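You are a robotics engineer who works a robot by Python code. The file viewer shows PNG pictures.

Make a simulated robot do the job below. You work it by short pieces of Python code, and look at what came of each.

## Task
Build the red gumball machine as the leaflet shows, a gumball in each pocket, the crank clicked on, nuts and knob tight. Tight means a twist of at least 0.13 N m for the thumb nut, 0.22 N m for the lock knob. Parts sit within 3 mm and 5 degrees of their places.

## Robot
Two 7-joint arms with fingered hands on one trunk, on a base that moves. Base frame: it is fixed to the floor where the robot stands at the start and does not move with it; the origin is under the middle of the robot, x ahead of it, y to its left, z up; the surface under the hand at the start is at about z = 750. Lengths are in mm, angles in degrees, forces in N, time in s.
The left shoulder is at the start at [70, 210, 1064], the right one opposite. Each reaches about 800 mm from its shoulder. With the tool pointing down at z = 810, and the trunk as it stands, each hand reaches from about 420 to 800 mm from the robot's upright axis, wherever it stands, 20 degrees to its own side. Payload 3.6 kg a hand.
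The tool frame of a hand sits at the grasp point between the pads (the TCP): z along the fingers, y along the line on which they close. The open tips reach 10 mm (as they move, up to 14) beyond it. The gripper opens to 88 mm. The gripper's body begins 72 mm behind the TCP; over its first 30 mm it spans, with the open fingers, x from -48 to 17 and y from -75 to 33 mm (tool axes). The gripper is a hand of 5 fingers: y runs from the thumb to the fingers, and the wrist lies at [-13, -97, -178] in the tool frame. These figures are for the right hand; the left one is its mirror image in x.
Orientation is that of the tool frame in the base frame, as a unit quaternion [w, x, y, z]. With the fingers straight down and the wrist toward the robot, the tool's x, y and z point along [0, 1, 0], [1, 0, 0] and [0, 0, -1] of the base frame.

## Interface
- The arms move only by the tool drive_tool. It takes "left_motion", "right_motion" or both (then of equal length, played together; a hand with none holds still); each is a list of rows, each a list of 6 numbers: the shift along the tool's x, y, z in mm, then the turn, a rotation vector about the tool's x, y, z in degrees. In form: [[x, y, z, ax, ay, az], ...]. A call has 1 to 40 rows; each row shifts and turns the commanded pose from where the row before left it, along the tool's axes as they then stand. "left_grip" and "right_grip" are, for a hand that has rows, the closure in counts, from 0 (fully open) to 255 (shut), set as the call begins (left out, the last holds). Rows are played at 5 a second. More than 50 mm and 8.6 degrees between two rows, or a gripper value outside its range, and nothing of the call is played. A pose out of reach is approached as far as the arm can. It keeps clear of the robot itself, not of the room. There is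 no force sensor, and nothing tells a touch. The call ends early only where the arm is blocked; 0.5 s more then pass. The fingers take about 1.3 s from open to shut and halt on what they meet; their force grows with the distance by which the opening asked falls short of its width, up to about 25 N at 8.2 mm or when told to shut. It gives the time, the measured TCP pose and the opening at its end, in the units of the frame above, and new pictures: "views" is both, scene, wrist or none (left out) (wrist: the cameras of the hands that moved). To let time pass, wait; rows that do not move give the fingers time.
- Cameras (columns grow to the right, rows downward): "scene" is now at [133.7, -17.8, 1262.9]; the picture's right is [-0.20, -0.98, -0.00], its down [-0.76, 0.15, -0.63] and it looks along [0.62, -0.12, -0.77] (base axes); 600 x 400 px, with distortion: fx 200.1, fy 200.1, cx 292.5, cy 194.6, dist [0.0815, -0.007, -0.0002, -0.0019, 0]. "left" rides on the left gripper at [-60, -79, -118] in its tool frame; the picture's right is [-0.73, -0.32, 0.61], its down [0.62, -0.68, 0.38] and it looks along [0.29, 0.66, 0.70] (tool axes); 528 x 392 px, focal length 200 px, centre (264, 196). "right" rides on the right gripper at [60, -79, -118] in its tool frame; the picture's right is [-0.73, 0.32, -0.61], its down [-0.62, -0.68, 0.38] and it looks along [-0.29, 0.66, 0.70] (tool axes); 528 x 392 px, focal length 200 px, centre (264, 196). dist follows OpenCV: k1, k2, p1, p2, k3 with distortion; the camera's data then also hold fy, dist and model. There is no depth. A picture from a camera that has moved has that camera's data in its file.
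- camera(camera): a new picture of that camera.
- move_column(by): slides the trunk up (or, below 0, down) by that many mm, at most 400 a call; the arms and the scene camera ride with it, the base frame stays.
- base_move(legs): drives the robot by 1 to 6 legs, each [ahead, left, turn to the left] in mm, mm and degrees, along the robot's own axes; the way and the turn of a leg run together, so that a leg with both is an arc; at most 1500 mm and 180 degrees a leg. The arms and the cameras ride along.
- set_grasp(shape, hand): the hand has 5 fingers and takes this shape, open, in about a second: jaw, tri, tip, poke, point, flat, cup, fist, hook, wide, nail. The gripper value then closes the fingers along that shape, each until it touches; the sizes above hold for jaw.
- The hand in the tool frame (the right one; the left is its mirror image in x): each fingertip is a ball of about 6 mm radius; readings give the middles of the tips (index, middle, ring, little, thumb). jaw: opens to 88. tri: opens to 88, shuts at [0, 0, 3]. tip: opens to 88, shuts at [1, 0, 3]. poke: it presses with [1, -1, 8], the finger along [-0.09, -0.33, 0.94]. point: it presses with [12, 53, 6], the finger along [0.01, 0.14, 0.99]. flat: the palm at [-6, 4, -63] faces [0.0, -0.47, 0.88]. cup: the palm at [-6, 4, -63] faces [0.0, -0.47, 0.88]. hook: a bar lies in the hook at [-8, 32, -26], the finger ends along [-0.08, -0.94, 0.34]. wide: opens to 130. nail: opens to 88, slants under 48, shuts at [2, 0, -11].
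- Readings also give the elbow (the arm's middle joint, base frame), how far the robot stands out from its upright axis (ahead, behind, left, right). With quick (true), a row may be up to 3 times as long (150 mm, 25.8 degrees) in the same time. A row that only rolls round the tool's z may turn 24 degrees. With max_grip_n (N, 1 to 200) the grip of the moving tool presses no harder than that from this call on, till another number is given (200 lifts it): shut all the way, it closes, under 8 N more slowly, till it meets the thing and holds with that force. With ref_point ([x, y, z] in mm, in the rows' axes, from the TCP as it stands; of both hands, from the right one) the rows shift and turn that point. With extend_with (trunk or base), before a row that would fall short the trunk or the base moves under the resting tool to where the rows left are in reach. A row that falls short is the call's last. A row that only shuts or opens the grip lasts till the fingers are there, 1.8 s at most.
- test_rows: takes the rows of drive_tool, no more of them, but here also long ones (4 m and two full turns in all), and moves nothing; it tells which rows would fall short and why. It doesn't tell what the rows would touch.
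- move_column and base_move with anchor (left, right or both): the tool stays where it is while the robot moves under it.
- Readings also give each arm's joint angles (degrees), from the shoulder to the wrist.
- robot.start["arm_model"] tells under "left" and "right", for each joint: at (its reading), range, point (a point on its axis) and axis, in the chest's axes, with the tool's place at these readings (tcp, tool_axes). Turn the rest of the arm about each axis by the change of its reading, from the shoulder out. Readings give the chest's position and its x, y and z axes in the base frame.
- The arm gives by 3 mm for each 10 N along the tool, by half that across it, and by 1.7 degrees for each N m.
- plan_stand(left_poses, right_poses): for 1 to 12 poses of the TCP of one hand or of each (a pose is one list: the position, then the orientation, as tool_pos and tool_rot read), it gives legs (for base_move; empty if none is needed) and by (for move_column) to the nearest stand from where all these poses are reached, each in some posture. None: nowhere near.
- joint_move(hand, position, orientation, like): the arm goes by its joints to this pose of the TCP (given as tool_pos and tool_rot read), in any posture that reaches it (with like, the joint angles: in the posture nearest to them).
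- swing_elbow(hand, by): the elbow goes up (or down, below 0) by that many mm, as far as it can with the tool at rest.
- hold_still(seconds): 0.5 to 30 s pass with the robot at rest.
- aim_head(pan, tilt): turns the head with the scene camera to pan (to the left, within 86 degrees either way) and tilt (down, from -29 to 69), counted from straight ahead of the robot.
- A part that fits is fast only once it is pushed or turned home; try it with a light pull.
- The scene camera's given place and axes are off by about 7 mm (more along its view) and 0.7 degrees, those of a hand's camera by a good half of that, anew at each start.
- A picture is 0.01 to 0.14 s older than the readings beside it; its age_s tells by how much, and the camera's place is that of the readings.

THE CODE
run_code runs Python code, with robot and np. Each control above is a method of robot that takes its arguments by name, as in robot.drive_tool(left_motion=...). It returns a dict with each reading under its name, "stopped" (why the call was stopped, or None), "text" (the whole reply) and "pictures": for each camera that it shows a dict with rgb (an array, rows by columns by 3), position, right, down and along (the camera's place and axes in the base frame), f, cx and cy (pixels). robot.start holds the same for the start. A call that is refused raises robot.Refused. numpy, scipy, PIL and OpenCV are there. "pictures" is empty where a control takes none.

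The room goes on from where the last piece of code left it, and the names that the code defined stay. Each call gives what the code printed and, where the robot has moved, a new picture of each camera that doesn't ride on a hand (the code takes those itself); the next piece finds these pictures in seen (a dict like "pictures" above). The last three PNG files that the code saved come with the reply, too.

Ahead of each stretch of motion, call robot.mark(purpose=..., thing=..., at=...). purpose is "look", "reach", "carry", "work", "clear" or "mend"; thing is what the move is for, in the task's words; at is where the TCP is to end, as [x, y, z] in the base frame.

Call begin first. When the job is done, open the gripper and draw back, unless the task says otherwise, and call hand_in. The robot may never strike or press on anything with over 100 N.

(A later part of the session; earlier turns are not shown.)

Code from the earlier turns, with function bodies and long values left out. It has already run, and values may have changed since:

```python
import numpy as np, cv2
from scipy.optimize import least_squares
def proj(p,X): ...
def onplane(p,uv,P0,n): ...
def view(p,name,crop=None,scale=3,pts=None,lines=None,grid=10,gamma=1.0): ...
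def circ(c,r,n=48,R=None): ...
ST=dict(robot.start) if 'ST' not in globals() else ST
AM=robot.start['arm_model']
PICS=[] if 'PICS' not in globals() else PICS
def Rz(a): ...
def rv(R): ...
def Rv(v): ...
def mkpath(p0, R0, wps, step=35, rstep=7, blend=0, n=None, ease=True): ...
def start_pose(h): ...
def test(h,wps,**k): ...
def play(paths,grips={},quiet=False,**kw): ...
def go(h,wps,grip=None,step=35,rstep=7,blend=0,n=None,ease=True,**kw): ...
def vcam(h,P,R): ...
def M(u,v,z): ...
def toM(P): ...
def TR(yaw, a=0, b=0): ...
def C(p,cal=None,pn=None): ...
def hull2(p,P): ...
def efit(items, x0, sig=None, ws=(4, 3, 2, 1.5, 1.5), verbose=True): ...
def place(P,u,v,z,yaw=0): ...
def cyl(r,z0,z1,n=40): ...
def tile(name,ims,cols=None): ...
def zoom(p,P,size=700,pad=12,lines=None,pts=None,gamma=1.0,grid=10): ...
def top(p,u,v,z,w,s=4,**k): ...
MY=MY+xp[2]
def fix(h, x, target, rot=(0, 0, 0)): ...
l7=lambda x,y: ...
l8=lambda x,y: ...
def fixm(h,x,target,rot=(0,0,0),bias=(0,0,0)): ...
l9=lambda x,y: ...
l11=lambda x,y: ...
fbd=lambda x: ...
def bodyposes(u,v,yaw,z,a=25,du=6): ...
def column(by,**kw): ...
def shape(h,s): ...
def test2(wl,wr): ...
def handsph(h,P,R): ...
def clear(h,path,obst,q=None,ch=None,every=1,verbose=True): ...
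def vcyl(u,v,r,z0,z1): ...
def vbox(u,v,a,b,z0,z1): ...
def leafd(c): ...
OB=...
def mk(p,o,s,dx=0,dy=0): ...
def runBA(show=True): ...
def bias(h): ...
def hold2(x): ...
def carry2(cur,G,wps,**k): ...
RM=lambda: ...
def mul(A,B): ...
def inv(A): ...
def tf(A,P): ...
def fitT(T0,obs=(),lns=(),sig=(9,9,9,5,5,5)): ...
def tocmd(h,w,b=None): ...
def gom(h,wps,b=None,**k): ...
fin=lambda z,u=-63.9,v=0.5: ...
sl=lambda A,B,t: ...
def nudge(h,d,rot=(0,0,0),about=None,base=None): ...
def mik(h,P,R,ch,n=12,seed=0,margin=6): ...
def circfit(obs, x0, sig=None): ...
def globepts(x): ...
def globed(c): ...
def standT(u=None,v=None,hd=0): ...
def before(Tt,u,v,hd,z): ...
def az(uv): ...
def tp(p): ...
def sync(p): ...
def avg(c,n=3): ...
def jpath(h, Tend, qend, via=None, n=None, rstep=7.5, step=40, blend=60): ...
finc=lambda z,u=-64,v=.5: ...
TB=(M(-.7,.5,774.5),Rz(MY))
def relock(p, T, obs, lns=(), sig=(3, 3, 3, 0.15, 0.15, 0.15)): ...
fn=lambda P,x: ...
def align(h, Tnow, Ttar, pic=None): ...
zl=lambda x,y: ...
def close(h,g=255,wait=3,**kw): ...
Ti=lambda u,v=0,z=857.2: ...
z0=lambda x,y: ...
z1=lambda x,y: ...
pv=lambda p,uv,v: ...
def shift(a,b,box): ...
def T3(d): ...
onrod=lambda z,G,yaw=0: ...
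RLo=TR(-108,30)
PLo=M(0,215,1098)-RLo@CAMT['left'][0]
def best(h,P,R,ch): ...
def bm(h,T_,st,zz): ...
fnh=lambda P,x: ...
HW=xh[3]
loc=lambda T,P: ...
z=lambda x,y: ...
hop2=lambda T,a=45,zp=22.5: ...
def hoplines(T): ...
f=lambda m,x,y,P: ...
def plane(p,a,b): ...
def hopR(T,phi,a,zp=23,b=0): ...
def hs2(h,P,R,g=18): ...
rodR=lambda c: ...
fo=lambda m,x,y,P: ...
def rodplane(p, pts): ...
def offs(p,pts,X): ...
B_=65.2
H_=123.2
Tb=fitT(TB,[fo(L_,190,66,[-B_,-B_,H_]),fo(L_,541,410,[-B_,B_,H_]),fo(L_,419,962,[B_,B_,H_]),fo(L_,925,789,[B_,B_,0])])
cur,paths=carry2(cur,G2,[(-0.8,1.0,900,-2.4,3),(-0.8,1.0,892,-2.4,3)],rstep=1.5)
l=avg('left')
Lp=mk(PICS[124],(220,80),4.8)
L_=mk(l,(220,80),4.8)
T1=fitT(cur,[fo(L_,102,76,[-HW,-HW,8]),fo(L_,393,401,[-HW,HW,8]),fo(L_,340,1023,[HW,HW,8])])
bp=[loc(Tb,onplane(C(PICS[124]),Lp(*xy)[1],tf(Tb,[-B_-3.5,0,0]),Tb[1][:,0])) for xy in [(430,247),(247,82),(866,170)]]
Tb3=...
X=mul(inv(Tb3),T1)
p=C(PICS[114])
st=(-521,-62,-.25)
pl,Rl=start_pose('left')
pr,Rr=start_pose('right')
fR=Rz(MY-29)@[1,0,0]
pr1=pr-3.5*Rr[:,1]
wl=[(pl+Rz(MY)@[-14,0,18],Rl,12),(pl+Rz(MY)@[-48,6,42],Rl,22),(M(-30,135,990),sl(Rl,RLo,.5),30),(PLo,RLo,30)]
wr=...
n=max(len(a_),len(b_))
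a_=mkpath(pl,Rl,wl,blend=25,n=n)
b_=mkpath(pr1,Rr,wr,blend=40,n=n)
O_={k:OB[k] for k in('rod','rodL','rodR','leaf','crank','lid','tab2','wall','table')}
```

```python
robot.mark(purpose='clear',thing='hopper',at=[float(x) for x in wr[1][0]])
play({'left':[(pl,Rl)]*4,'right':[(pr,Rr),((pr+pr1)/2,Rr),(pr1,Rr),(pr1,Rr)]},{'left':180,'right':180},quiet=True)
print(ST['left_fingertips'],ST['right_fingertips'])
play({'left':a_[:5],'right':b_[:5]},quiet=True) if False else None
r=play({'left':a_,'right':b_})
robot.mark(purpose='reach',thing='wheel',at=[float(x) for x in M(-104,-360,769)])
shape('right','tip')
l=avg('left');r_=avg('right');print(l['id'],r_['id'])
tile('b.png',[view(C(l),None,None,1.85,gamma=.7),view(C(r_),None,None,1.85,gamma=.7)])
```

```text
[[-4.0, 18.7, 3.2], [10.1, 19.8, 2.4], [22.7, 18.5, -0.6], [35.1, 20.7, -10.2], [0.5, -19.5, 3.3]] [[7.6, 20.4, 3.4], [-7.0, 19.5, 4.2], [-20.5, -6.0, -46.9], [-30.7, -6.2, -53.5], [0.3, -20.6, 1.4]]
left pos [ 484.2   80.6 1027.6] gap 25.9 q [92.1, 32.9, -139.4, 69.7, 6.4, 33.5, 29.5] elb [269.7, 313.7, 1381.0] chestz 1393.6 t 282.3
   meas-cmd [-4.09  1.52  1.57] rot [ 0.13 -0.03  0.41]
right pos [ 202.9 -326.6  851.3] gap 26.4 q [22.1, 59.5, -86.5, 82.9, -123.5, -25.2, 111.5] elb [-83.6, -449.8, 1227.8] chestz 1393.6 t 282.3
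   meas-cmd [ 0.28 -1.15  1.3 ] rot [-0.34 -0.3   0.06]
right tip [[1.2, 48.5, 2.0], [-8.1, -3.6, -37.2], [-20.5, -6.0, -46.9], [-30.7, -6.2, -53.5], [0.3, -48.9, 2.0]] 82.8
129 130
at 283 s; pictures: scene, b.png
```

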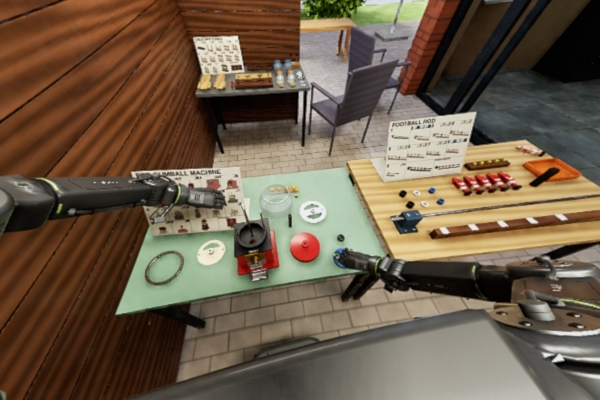

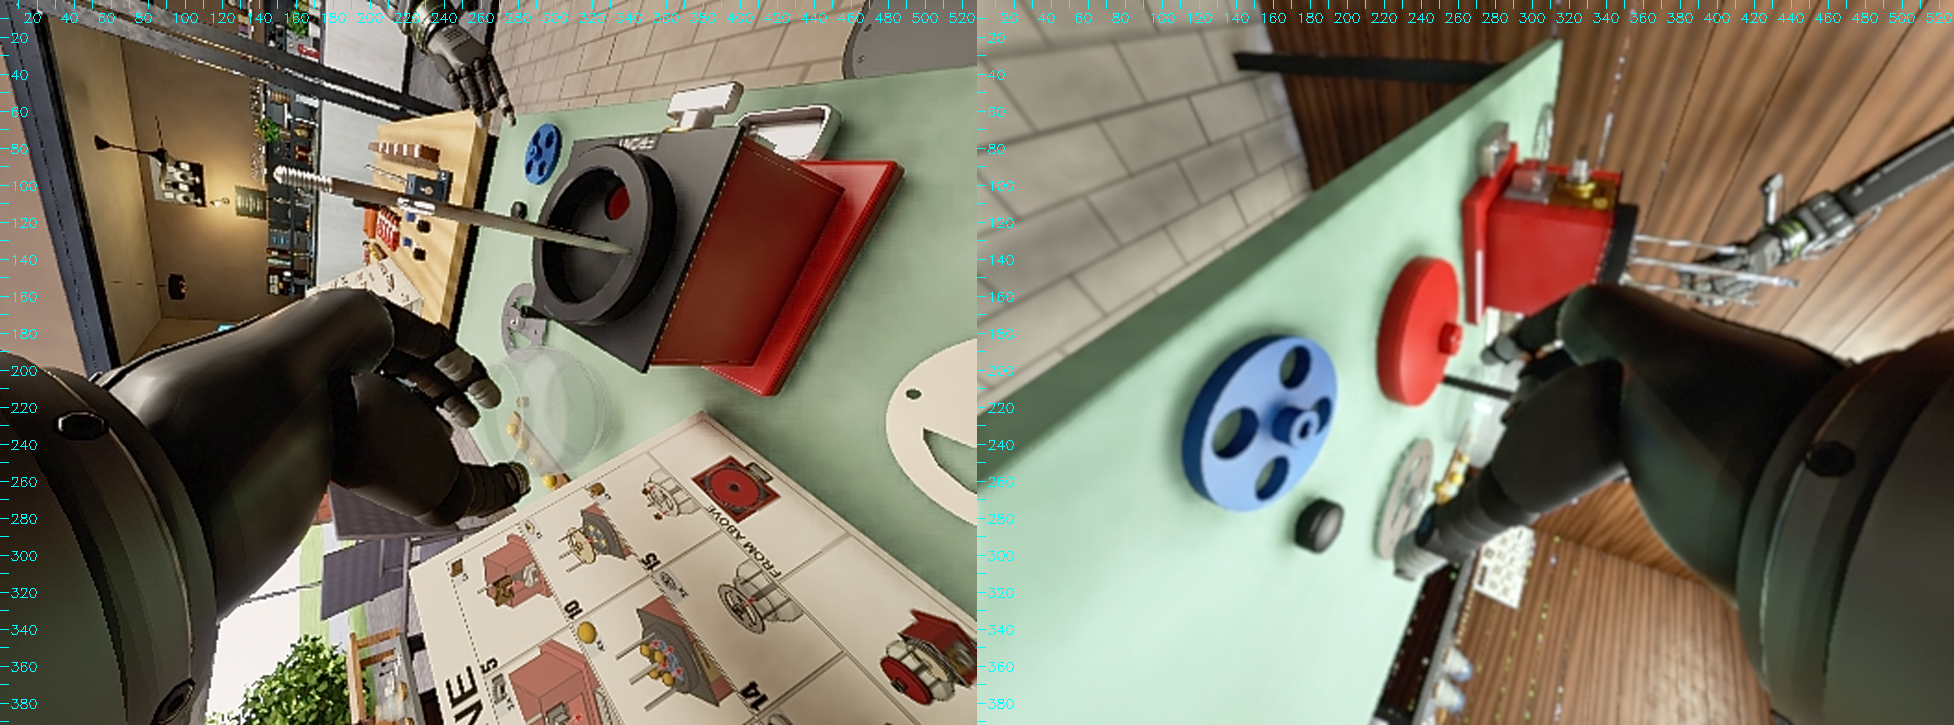

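```python
W0=[M(-104,-360,750),M(-104,-360,776),M(-150,-360,762),M(-60,-360,762),M(-104,-405,762),M(-104,-315,762)]
tile('a.png',[zoom(r_,W0,950,6,gamma=.8),zoom(PICS[114],W0,950,6,gamma=.8)])
```

```text
zoom 130 right origin (112, 188) scale 9.896
zoom 114 left origin (376, 0) scale 13.194
at 283 s; pictures: a.png
```

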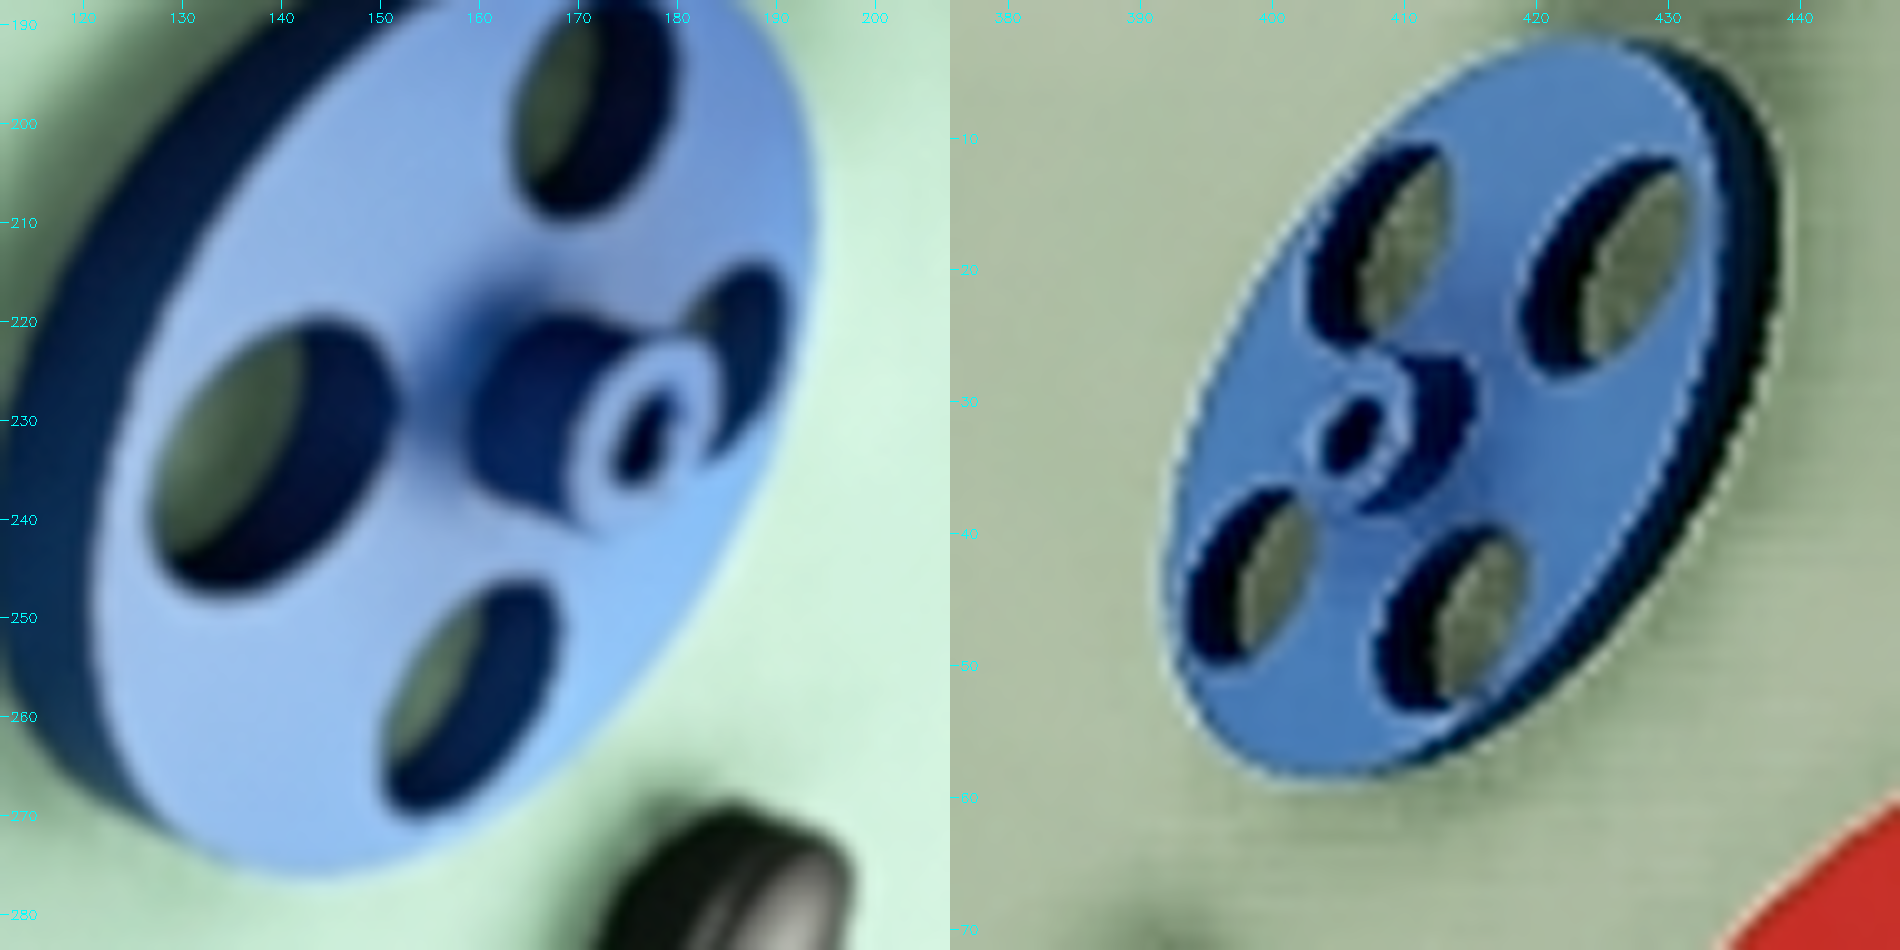

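```python
def wcirc(x,k):
    u,v,z_,yaw,R,t,rp,Rp,hh,rh=x
    if k=='top': return place(circ([0,0,t],R,90),u,v,z_,yaw)
    if k=='hull': return place(cyl(R,0,t,60),u,v,z_,yaw)
    if k=='hub': return place(circ([0,0,t+hh],rh,30),u,v,z_,yaw)
    a=np.radians(45+90*k);return place(circ([Rp*np.cos(a),Rp*np.sin(a),t],rp,36),u,v,z_,yaw)
R_=mk(r_,(112,188),9.896);L_=mk(PICS[114],(376,0),13.194,950,0)
T3({'hub':[R_(645,437),L_(1352,436)],'FR':[R_(275,458),L_(1380,247)],'BR':[R_(471,695),L_(1251,576)],'FL':[R_(595,88),L_(1604,268)],'BL':[R_(728,368),L_(1450,620)]})
x0=[-102,-360.5,752,-4,42,11,12,28.5,11.5,9]
its=[(p,lambda x:wcirc(x,'hull'),'hull','rgb',0) for p in(r_,PICS[114])]+[(p,(lambda x,k=k:wcirc(x,k)),'line','rgb',0) for p in(r_,PICS[114]) for k in(0,1,2,3,'top')]
xw=efit(its,x0,sig=[9,9,9,9,3,3,3,3,.1,.1])
tile('a.png',[zoom(p,W0,950,14,gamma=.8,lines=[wcirc(xw,k) for k in(0,1,2,3,'top','hub')]) for p in(r_,PICS[114])])
```

```text
hub [-103.39 -359.34  773.3 ] [1.5 0.9]
FR [-124.4  -377.82  761.5 ] [1.4 0.9]
BR [ -85.35 -380.28  761.42] [1.4 0.8]
FL [-122.4  -338.07  761.46] [2.1 1.6]
BL [ -82.33 -341.24  761.68] [0.9 0.7]
fit [-104.62 -358.91  751.19   -3.72   41.77   10.     10.8    27.56   11.5     9.  ] sd [0.21 0.1  0.24 0.29 0.1  0.2  0.1  0.14 0.1  0.1 ] n,med [(169, 0.1), (78, 0.52), (33, 0.18), (37, 0.11), (37, 0.18), (37, 0.1), (82, 0.15), (20, 0.84), (25, 0.66), (25, 0.94), (24, 0.74), (60, 0.59)]
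zoom 130 right origin (104, 180) scale 8.482
zoom 114 left origin (368, 0) scale 10.795
at 283 s; pictures: a.png
```

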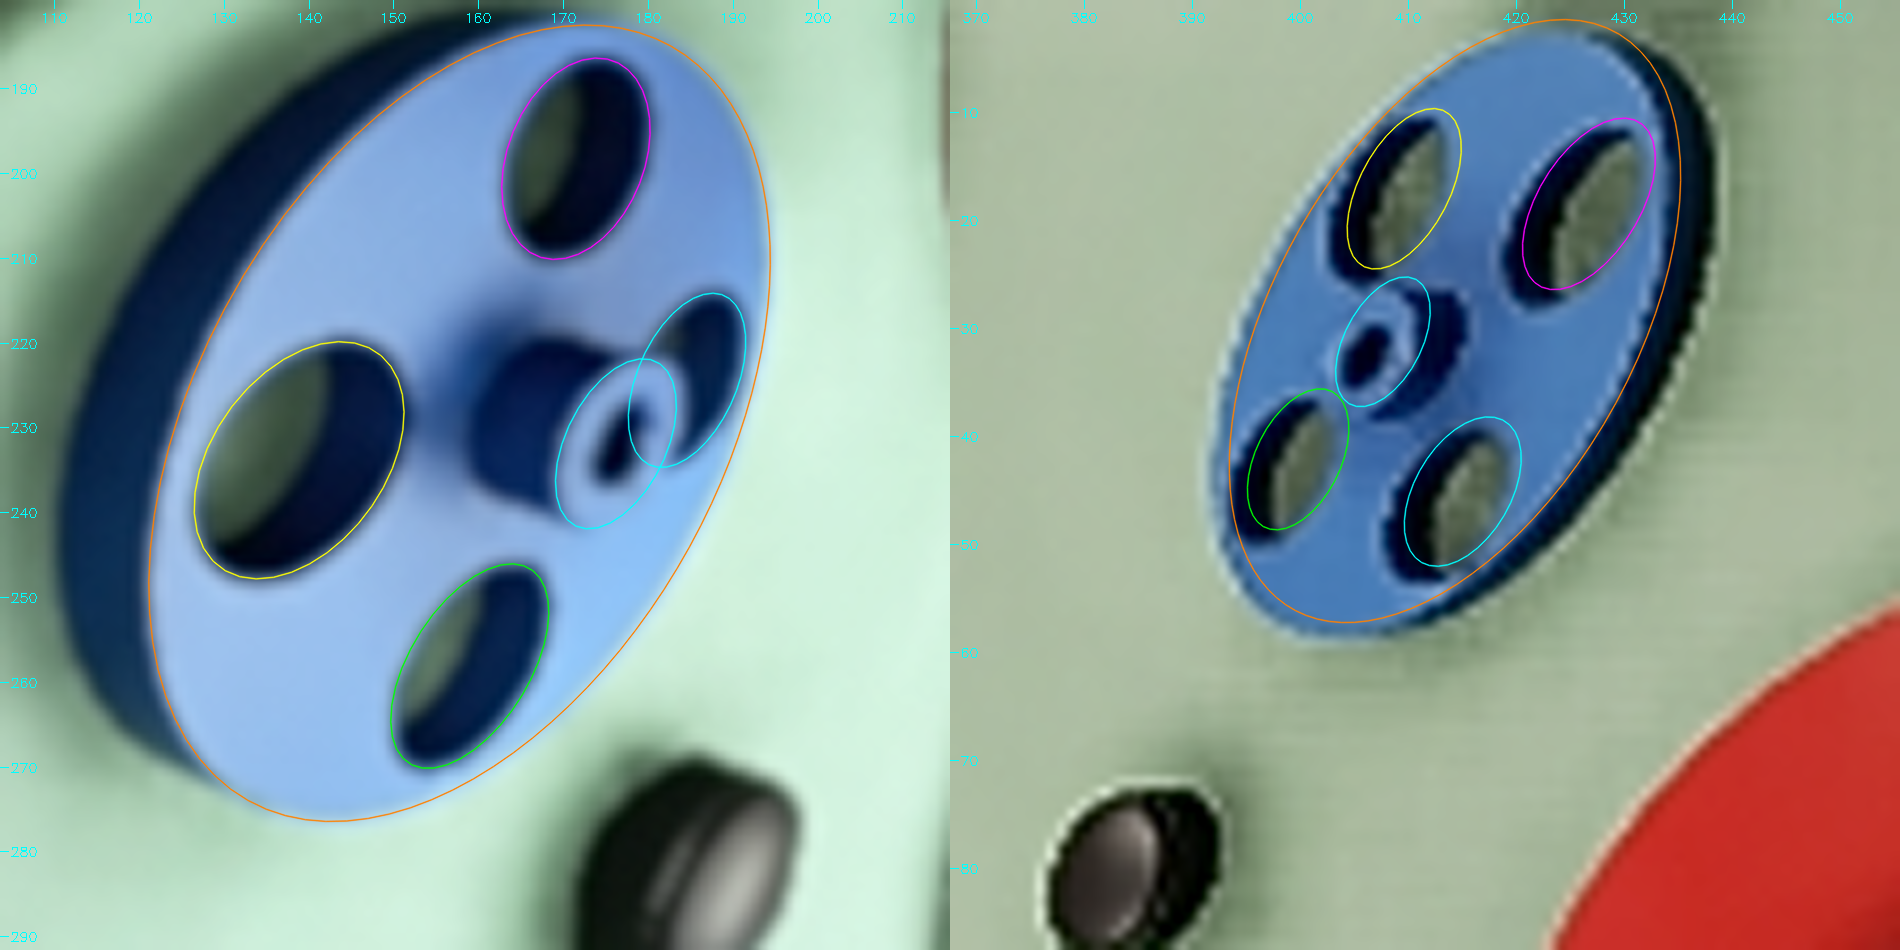

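```python
Rw=TR(86.3,-55);TIP=np.array([0.7,0,3.])
Pw=M(-104.4,-359,769.2)-Rw@TIP
print(test('right',[(Pw,Rw)]))
gom('right',[(Pw+Rz(MY)@[-6,0,22],Rw,22),(Pw,Rw,9)],grip=160,blend=12)
l=avg('left');r_=avg('right');print(l['id'],r_['id'],ST['right_fingertips'])
tips=tf(tp(r_),np.array(ST['right_fingertips']));print(toM(tips[[0,4]]))
xw2=efit([(r_,lambda x:wcirc(np.r_[x,xw[3:]],'hull'),'hull','blue',1,lambda uv:uv[:,0]<250)],xw[:3],sig=[3,3,1])
tile('a.png',[view(C(r_),None,(180,150,340,310),6,gamma=.7,lines=[wcirc(np.r_[xw2,xw[3:]],k) for k in('top','hub')]),zoom(l,W0,950,14,gamma=.8)])
```

```text
every row is in reach
right fingertips at the last pose, as now bent (base frame): [[232.0, -297.0, 769.0], [193.0, -341.0, 799.0], [192.0, -342.0, 815.0], [192.0, -344.0, 827.0], [208.0, -391.0, 770.0]]
right pos [ 218.9 -341.5  771.1] gap 33.7 q [23.1, 40.0, -94.2, 46.2, -131.7, -43.9, 124.0] elb [-40.5, -383.5, 1157.9] chestz 1393.6 t 285.8
   meas-cmd [ 1.26 -1.25 -0.44] rot [-0.09  0.09 -0.09]
131 132 [[0.4, 22.3, 2.3], [-7.8, -3.1, -39.5], [-21.2, -6.3, -45.7], [-30.4, -7.0, -52.2], [0.2, -23.6, 2.3]]
[[-102.94 -335.06  769.63]
 [-105.84 -380.87  769.69]]
fit [-107.96 -358.6   751.85] sd [1.59 0.35 0.45] n,med [(78, 0.25)]
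zoom 131 left origin (261, 50) scale 15.323
at 286 s; pictures: scene, a.png
```

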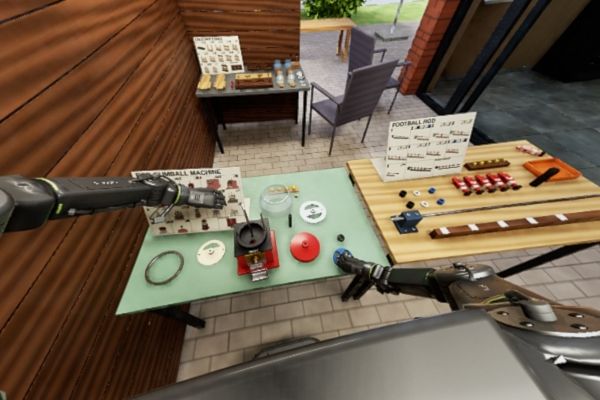

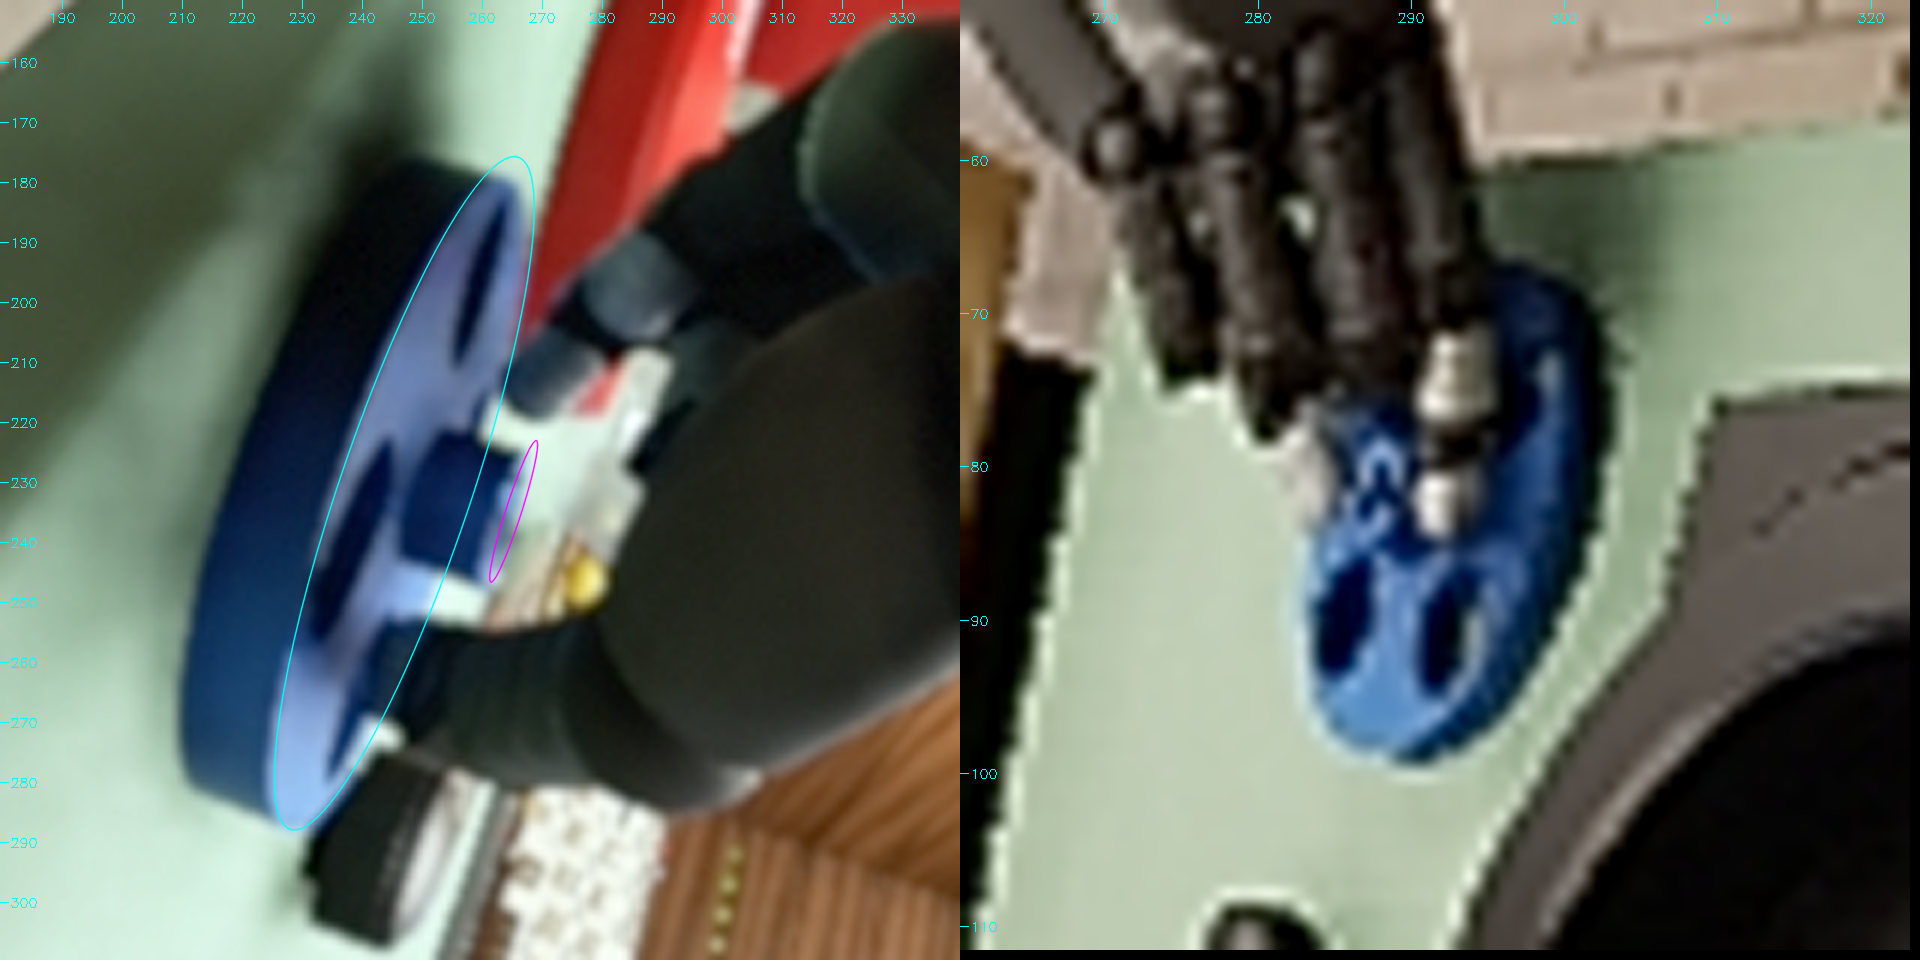

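```python
fw=lambda k:(lambda x:wcirc(np.r_[x,xw[3:]],k))
xw2=efit([(r_,fw('hull'),'hull','rgb',0,lambda uv:(uv[:,0]<235)|(uv[:,1]<200)),(r_,fw(2),'line','rgb',0),(r_,fw(1),'line','rgb',0)],xw[:3],sig=[3,3,1])
print('tips mid',toM(tips[[0,4]].mean(0)))
```

```text
fit [-104.18 -358.66  750.65] sd [0.58 0.36 0.22] n,med [(100, 0.32), (37, 0.28), (35, 0.3)]
tips mid [-104.39 -357.97  769.66]
at 286 s; pictures: none, as the robot has not moved
```

```python
T=nudge('right',[0.2,-0.5,-1.5])
play({'right':[T,T]},quiet=True)
close('right')
r0_=avg('right')
robot.mark(purpose='carry',thing='wheel',at=[float(x) for x in M(-.7,.5,921)])
Tw=(M(-104.2,-358.7,750.7),Rz(MY-3.7));GW=mul(inv(Tw),tp(r0_));print(GW[0])
p0,R0=start_pose('right')
top_=mul((M(-.7,.5,1116),Rz(MY)),GW)
wr=[(p0+[0,0,25],R0,10),(M(-75,-220,1040),top_[1],38),(top_[0]+Rz(MY)@[-8,-70,18],top_[1],30),(top_[0],top_[1],14)]
pa=mkpath(p0,R0,wr,blend=40)
clear('right',pa,{k:OB[k] for k in('rod','rodR','crank','lid','tab2','hop')});print(test('right',wr))
print([np.round(toM(P)) for P,R in pa])
go('right',[(p0+[0,0,25],R0,10)])
r_=avg('right');print(shift(r0_,r_,(228,215,268,275)))
tile('a.png',[view(C(p),None,(180,150,340,310),6,gamma=.7) for p in(r0_,r_)])
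```

```text
right pos [ 217.8 -342.2  770.1] gap 13.5 q [23.1, 39.6, -94.4, 45.3, -131.9, -44.3, 124.4] elb [-43.2, -385.9, 1157.9] chestz 1393.6 t 289.4
   meas-cmd [ 0.06 -1.42  0.06] rot [ 0.    0.02 -0.05]
[[0.4, 10.8, 2.0], [-6.9, -3.1, -48.6], [-21.7, -5.8, -54.1], [-30.8, -4.9, -58.7], [-0.5, -12.7, 2.3]]
[-2.5   1.54 19.46]
right rows 24 ikerr 0.3 {'rod': (21, 20, 'hand0'), 'rodR': (59, 15, 'hand0'), 'crank': (210, 8, 'hand0'), 'lid': (57, 3, 'hand0'), 'tab2': (77, 0, 'fore'), 'hop': (160, 8, 'hand0')} q [  74   26 -100  112    8  -47   11]
every row is in reach
right fingertips at the last pose, as now bent (base frame): [[389.0, 3.0, 1133.0], [350.0, -3.0, 1169.0], [354.0, -6.0, 1183.0], [355.0, -7.0, 1194.0], [385.0, -20.0, 1134.0]]
[array([-107., -357.,  773.]), array([-107., -357.,  782.]), array([-107., -354.,  796.]), array([-104., -344.,  818.]), array([-100., -328.,  848.]), array([ -96., -310.,  880.]), array([ -92., -292.,  912.]), array([ -88., -274.,  944.]), array([ -83., -256.,  976.]), array([ -79., -238., 1007.]), array([ -74., -220., 1033.]), array([ -66., -199., 1055.]), array([ -56., -176., 1073.]), array([ -47., -154., 1089.]), array([ -38., -132., 1106.]), array([ -29., -110., 1122.]), array([ -21.,  -91., 1136.]), array([ -16.,  -75., 1143.]), array([ -12.,  -59., 1147.]), array([  -8.,  -42., 1146.]), array([  -7.,  -27., 1143.]), array([  -5.,  -14., 1140.]), array([  -4.,   -2., 1137.]), array([  -3.,    2., 1135.])]
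right pos [ 218.5 -341.6  795.1] gap 13.5 q [23.6, 46.4, -92.5, 57.7, -129.8, -39.4, 119.7] elb [-51.5, -408.1, 1176.7] chestz 1393.6 t 290.8
   meas-cmd [ 0.76 -0.82  0.06] rot [-0.09  0.09 -0.09]
(array([0.25, 0.  ]), 0.89)
at 291 s; pictures: scene, a.png
```

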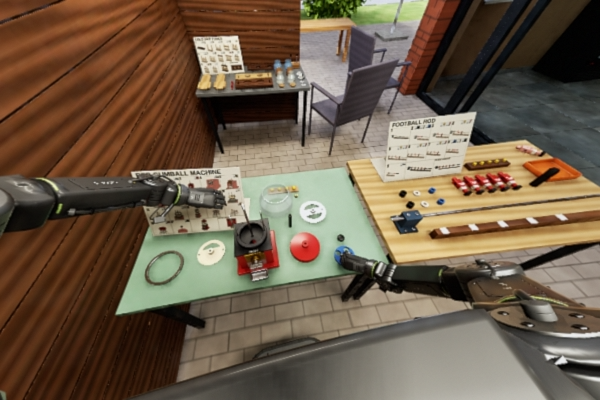

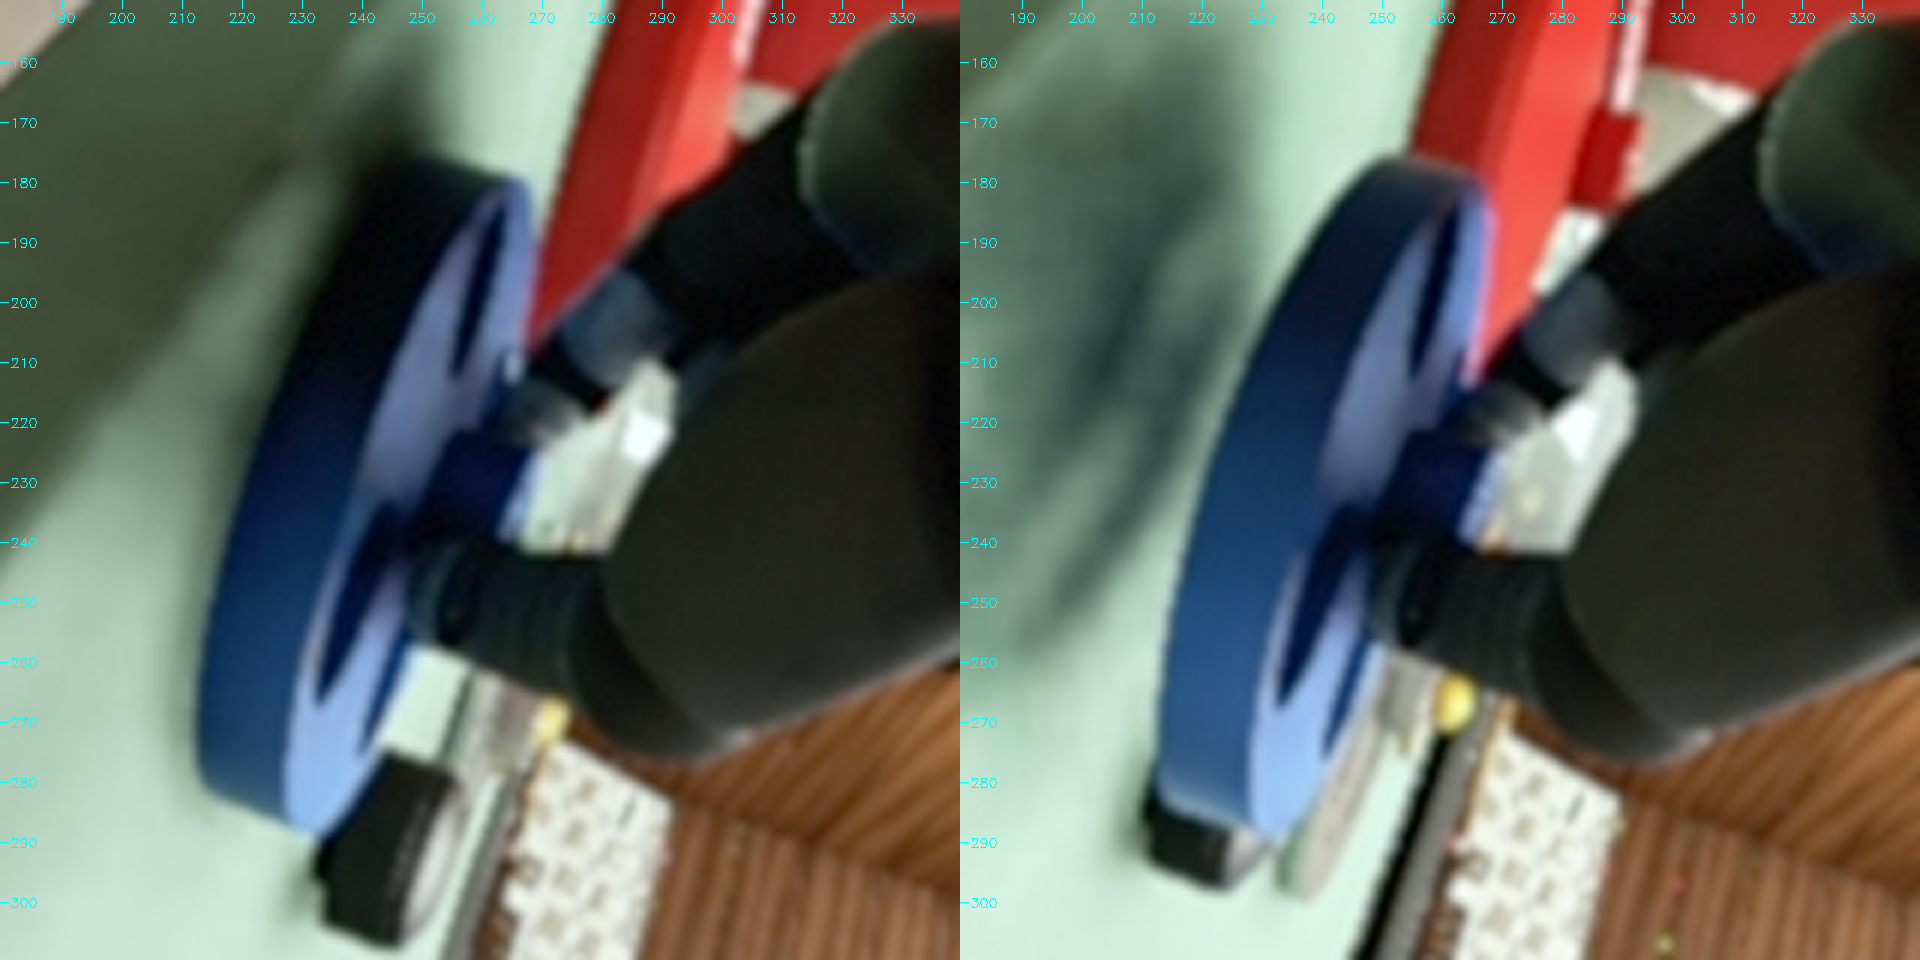

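```python
def WP(k,t=10):
    if k=='top': return circ([0,0,t],41.8,90)
    if k=='bot': return circ([0,0,0],41.8,90)
    if k=='hull': return cyl(41.8,0,t,60)
    if k=='hub': return circ([0,0,t+12],9,30)
    a=np.radians(45+90*k);return circ([27.6*np.cos(a),27.6*np.sin(a),t],10.8,36)
def dT(T0,x): return (T0[0]+Rz(MY)@x[:3],Rz(MY)@Rv(x[3:6])@Rz(-MY)@T0[1])
def efitT(T0,items,sig=(3,3,3,3,3,10),x0=np.zeros(6),**k):
    its=[(it[0],(lambda x,P=it[1]:tf(dT(T0,x),P)))+tuple(it[2:]) for it in items]
    x=efit(its,x0,sig=sig,**k);T=dT(T0,x);print('pose',toM(T[0]),rv(Rz(-MY)@T[1]));return T
T0=mul(tp(r_),inv(GW));T0=(T0[0],Rz(13)@T0[1])
Tn=efitT(T0,[(r_,WP('hull'),'hull','rgb',0,lambda uv:(uv[:,0]<236)|(uv[:,1]<208)),(r_,WP('top')[35:75],'line','rgb',0),(r_,WP(2),'line','rgb',0),(r_,WP(1),'line','rgb',0)])
print('tips',loc(Tn,tf(tp(r_),np.array(ST['right_fingertips'])))[[0,4]])
tile('a.png',[view(C(r_),None,(180,150,340,310),6,gamma=.7,lines=[tf(Tn,WP(k)) for k in('top','bot','hub',1,2,3)])])
```

```text
fit [-0.77  0.08  0.77 -0.9  -0.87  0.28] sd [0.53 0.27 0.17 0.18 0.31 0.86] n,med [(123, 0.11), (36, 0.23), (34, 0.37), (33, 0.43)]
pose [-106.31 -360.4   776.11] [-1.05 -0.78  9.59]
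tips [[  2.76  11.73  17.43]
 [ -1.94 -11.31  17.56]]
at 291 s; pictures: a.png
```

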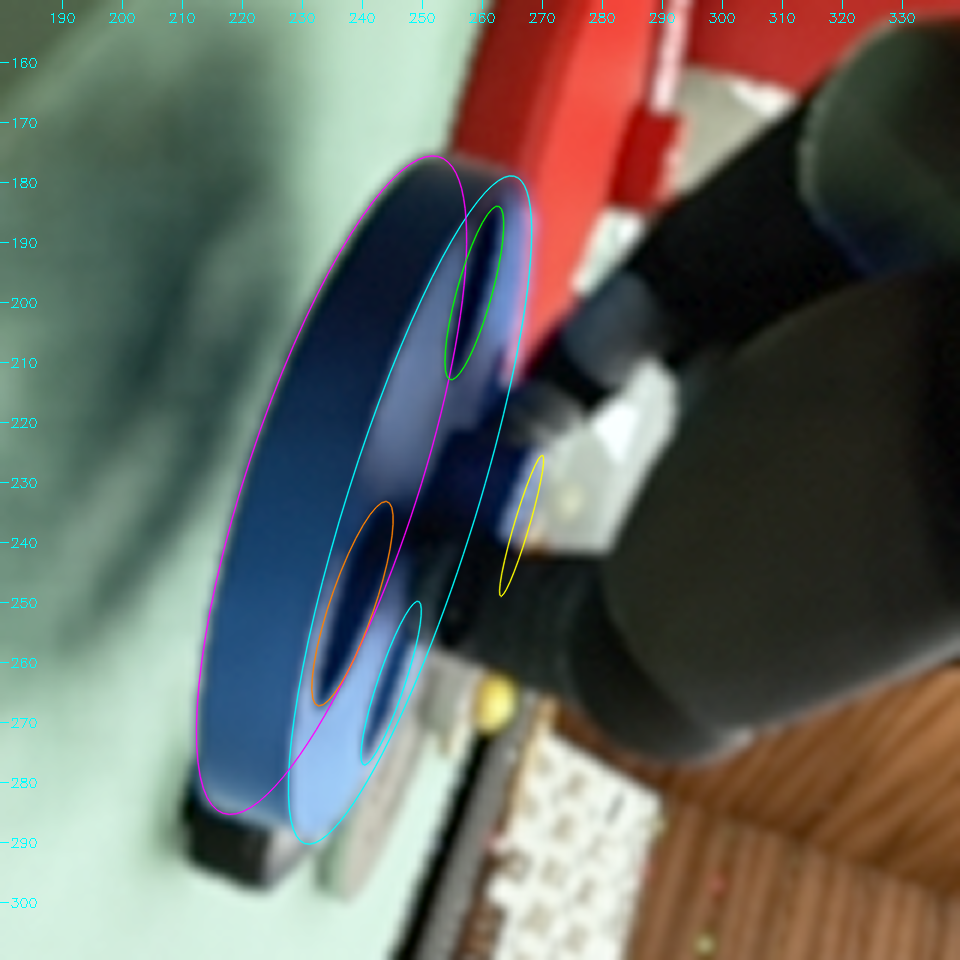

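```python
GW=mul(inv(Tn),tp(r_))
p0,R0=start_pose('right')
top_=tocmd('right',mul((M(-.7,-.4,1115),Rz(MY)),GW),b=[0,0,0])
wr=[(M(-75,-220,1040),top_[1],38),(top_[0]+Rz(MY)@[-8,-70,16],top_[1],30),(top_[0],top_[1],14)]
print(test('right',wr+[(top_[0]-[0,0,213],top_[1])]))
go('right',wr,blend=40)
l=avg('left');r_=avg('right');print(l['id'],r_['id'],ST['right_fingertips'])
Tn=mul(tp(r_),inv(GW));print(toM(Tn[0]),rv(Rz(-MY)@Tn[1]))
Z=[M(0,0,1060),M(0,0,1140),M(45,0,1120),M(-45,0,1120),M(0,45,1120),M(0,-45,1120)]
tile('a.png',[zoom(p,Z,950,12,gamma=.7,lines=[tf(Tn,WP('bot'))]) for p in(l,r_)])
```

```text
every row is in reach
right fingertips at the last pose, as now bent (base frame): [[393.0, 1.0, 919.0], [354.0, 3.0, 955.0], [356.0, 0.0, 970.0], [358.0, -3.0, 980.0], [384.0, -21.0, 919.0]]
right pos [ 388.4   -9.4 1131.7] gap 12.9 q [54.6, 20.4, -81.4, 111.3, 2.1, -63.9, 0.4] elb [120.9, -318.4, 1227.8] chestz 1395.7 t 296.3
   meas-cmd [ 0.74 -1.34 -2.03] rot [-0.23 -0.15 -0.06]
135 136 [[1.2, 10.8, 2.9], [-6.8, -2.1, -50.3], [-21.2, -3.5, -54.7], [-30.8, -4.9, -58.7], [-2.8, -12.0, 1.4]]
[   0.54   -0.49 1114.36] [-0.1  -0.23  0.11]
zoom 135 left origin (79, 11) scale 6.597
zoom 136 right origin (158, 171) scale 7.197
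at 296 s; pictures: scene, a.png
```

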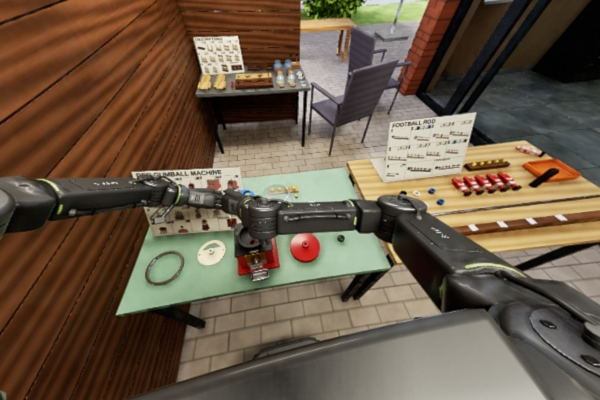

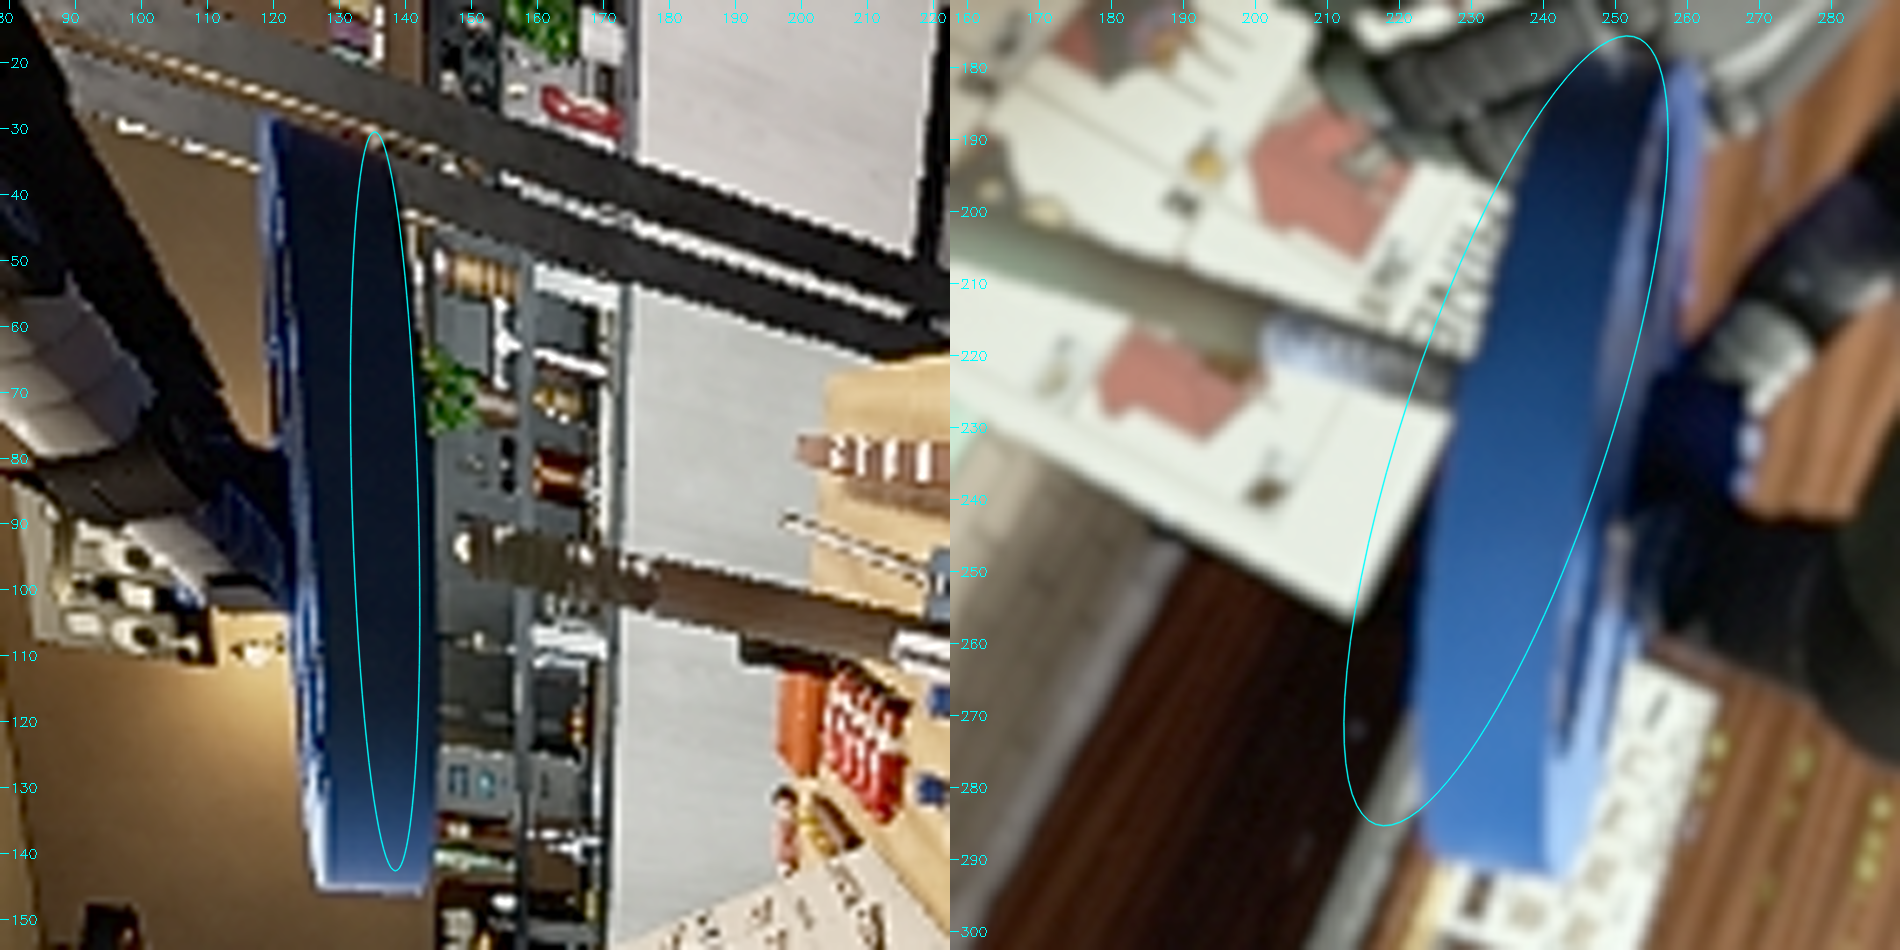

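```python
T0=dT(Tn,np.array([0.5,0,0,-7,2,0]))
L_=mk(l,(79,11),6.597);R_=mk(r_,(158,171),7.197,950,0)
def silfit(T0,obs,sig=(5,5,5,9,9,.01)):
    # obs: (picture, model points, pixels on the silhouette)
    def f(x):
        T=dT(T0,x);r=[]
        for p,P,uv in obs:
            u,e,L,n=hull2(C(p),tf(T,P));r.append((np.array(uv)@n.T-(u*n).sum(1)).max(1))
        return np.r_[np.concatenate(r),x/np.array(sig)]
    o=least_squares(f,np.zeros(6),diff_step=None,jac=lambda x:np.array([(f(x+d)-f(x-d))/.04 for d in np.eye(6)*.02]).T);T=dT(T0,o.x)
    print('pose',toM(T[0]),rv(Rz(-MY)@T[1]),'res',np.round(f(o.x)[:-6],1));return T
pl_=[L_(*q)[1] for q in [(290,120),(345,135),(256,200),(270,400),(292,700),(350,888),(410,890),(440,760),(434,560),(420,380),(400,240)]]
pr_=[R_(*q)[1] for q in [(1600,56),(1660,58),(1703,130),(1520,180),(1480,320),(1440,470),(1415,650),(1420,800),(1470,868),(1540,878),(1600,780)]]
Ta=silfit(T0,[(l,WP('hull'),pl_)]);Tb_=silfit(T0,[(r_,WP('hull'),pr_)])
Tn=silfit(T0,[(l,WP('hull'),pl_),(r_,WP('hull'),pr_)])
tile('a.png',[zoom(p,Z,950,12,gamma=.7,lines=[tf(T,WP(k)) for k in('bot','top','hub',2,3)]) for p,T in((l,Ta),(r_,Tb_))])
```

```text
pose [   2.38    2.12 1114.41] [-10.27   1.58   0.06] res [-0.1  0.3  0.  -0.5  0.5  0.2  0.   0.3 -0.  -0.  -0.2]
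pose [   2.73   -1.82 1115.36] [-8.19  0.68  0.04] res [-0.4  0.5 -0.3 -0.4 -0.6  0.5  0.6 -0.3  0.2 -0.3  0.2]
pose [   2.29   -2.05 1114.78] [-9.87  1.33  0.05] res [ 0.8  1.2  0.8  0.3  0.9  1.4  1.2  1.   0.6  0.4  0.1 -0.6  0.1  1.7 -1.2 -0.8  0.8  1.4  0.6  0.2 -0.   0.4]
zoom 135 left origin (79, 11) scale 6.597
zoom 136 right origin (158, 171) scale 7.197
at 296 s; pictures: a.png
```

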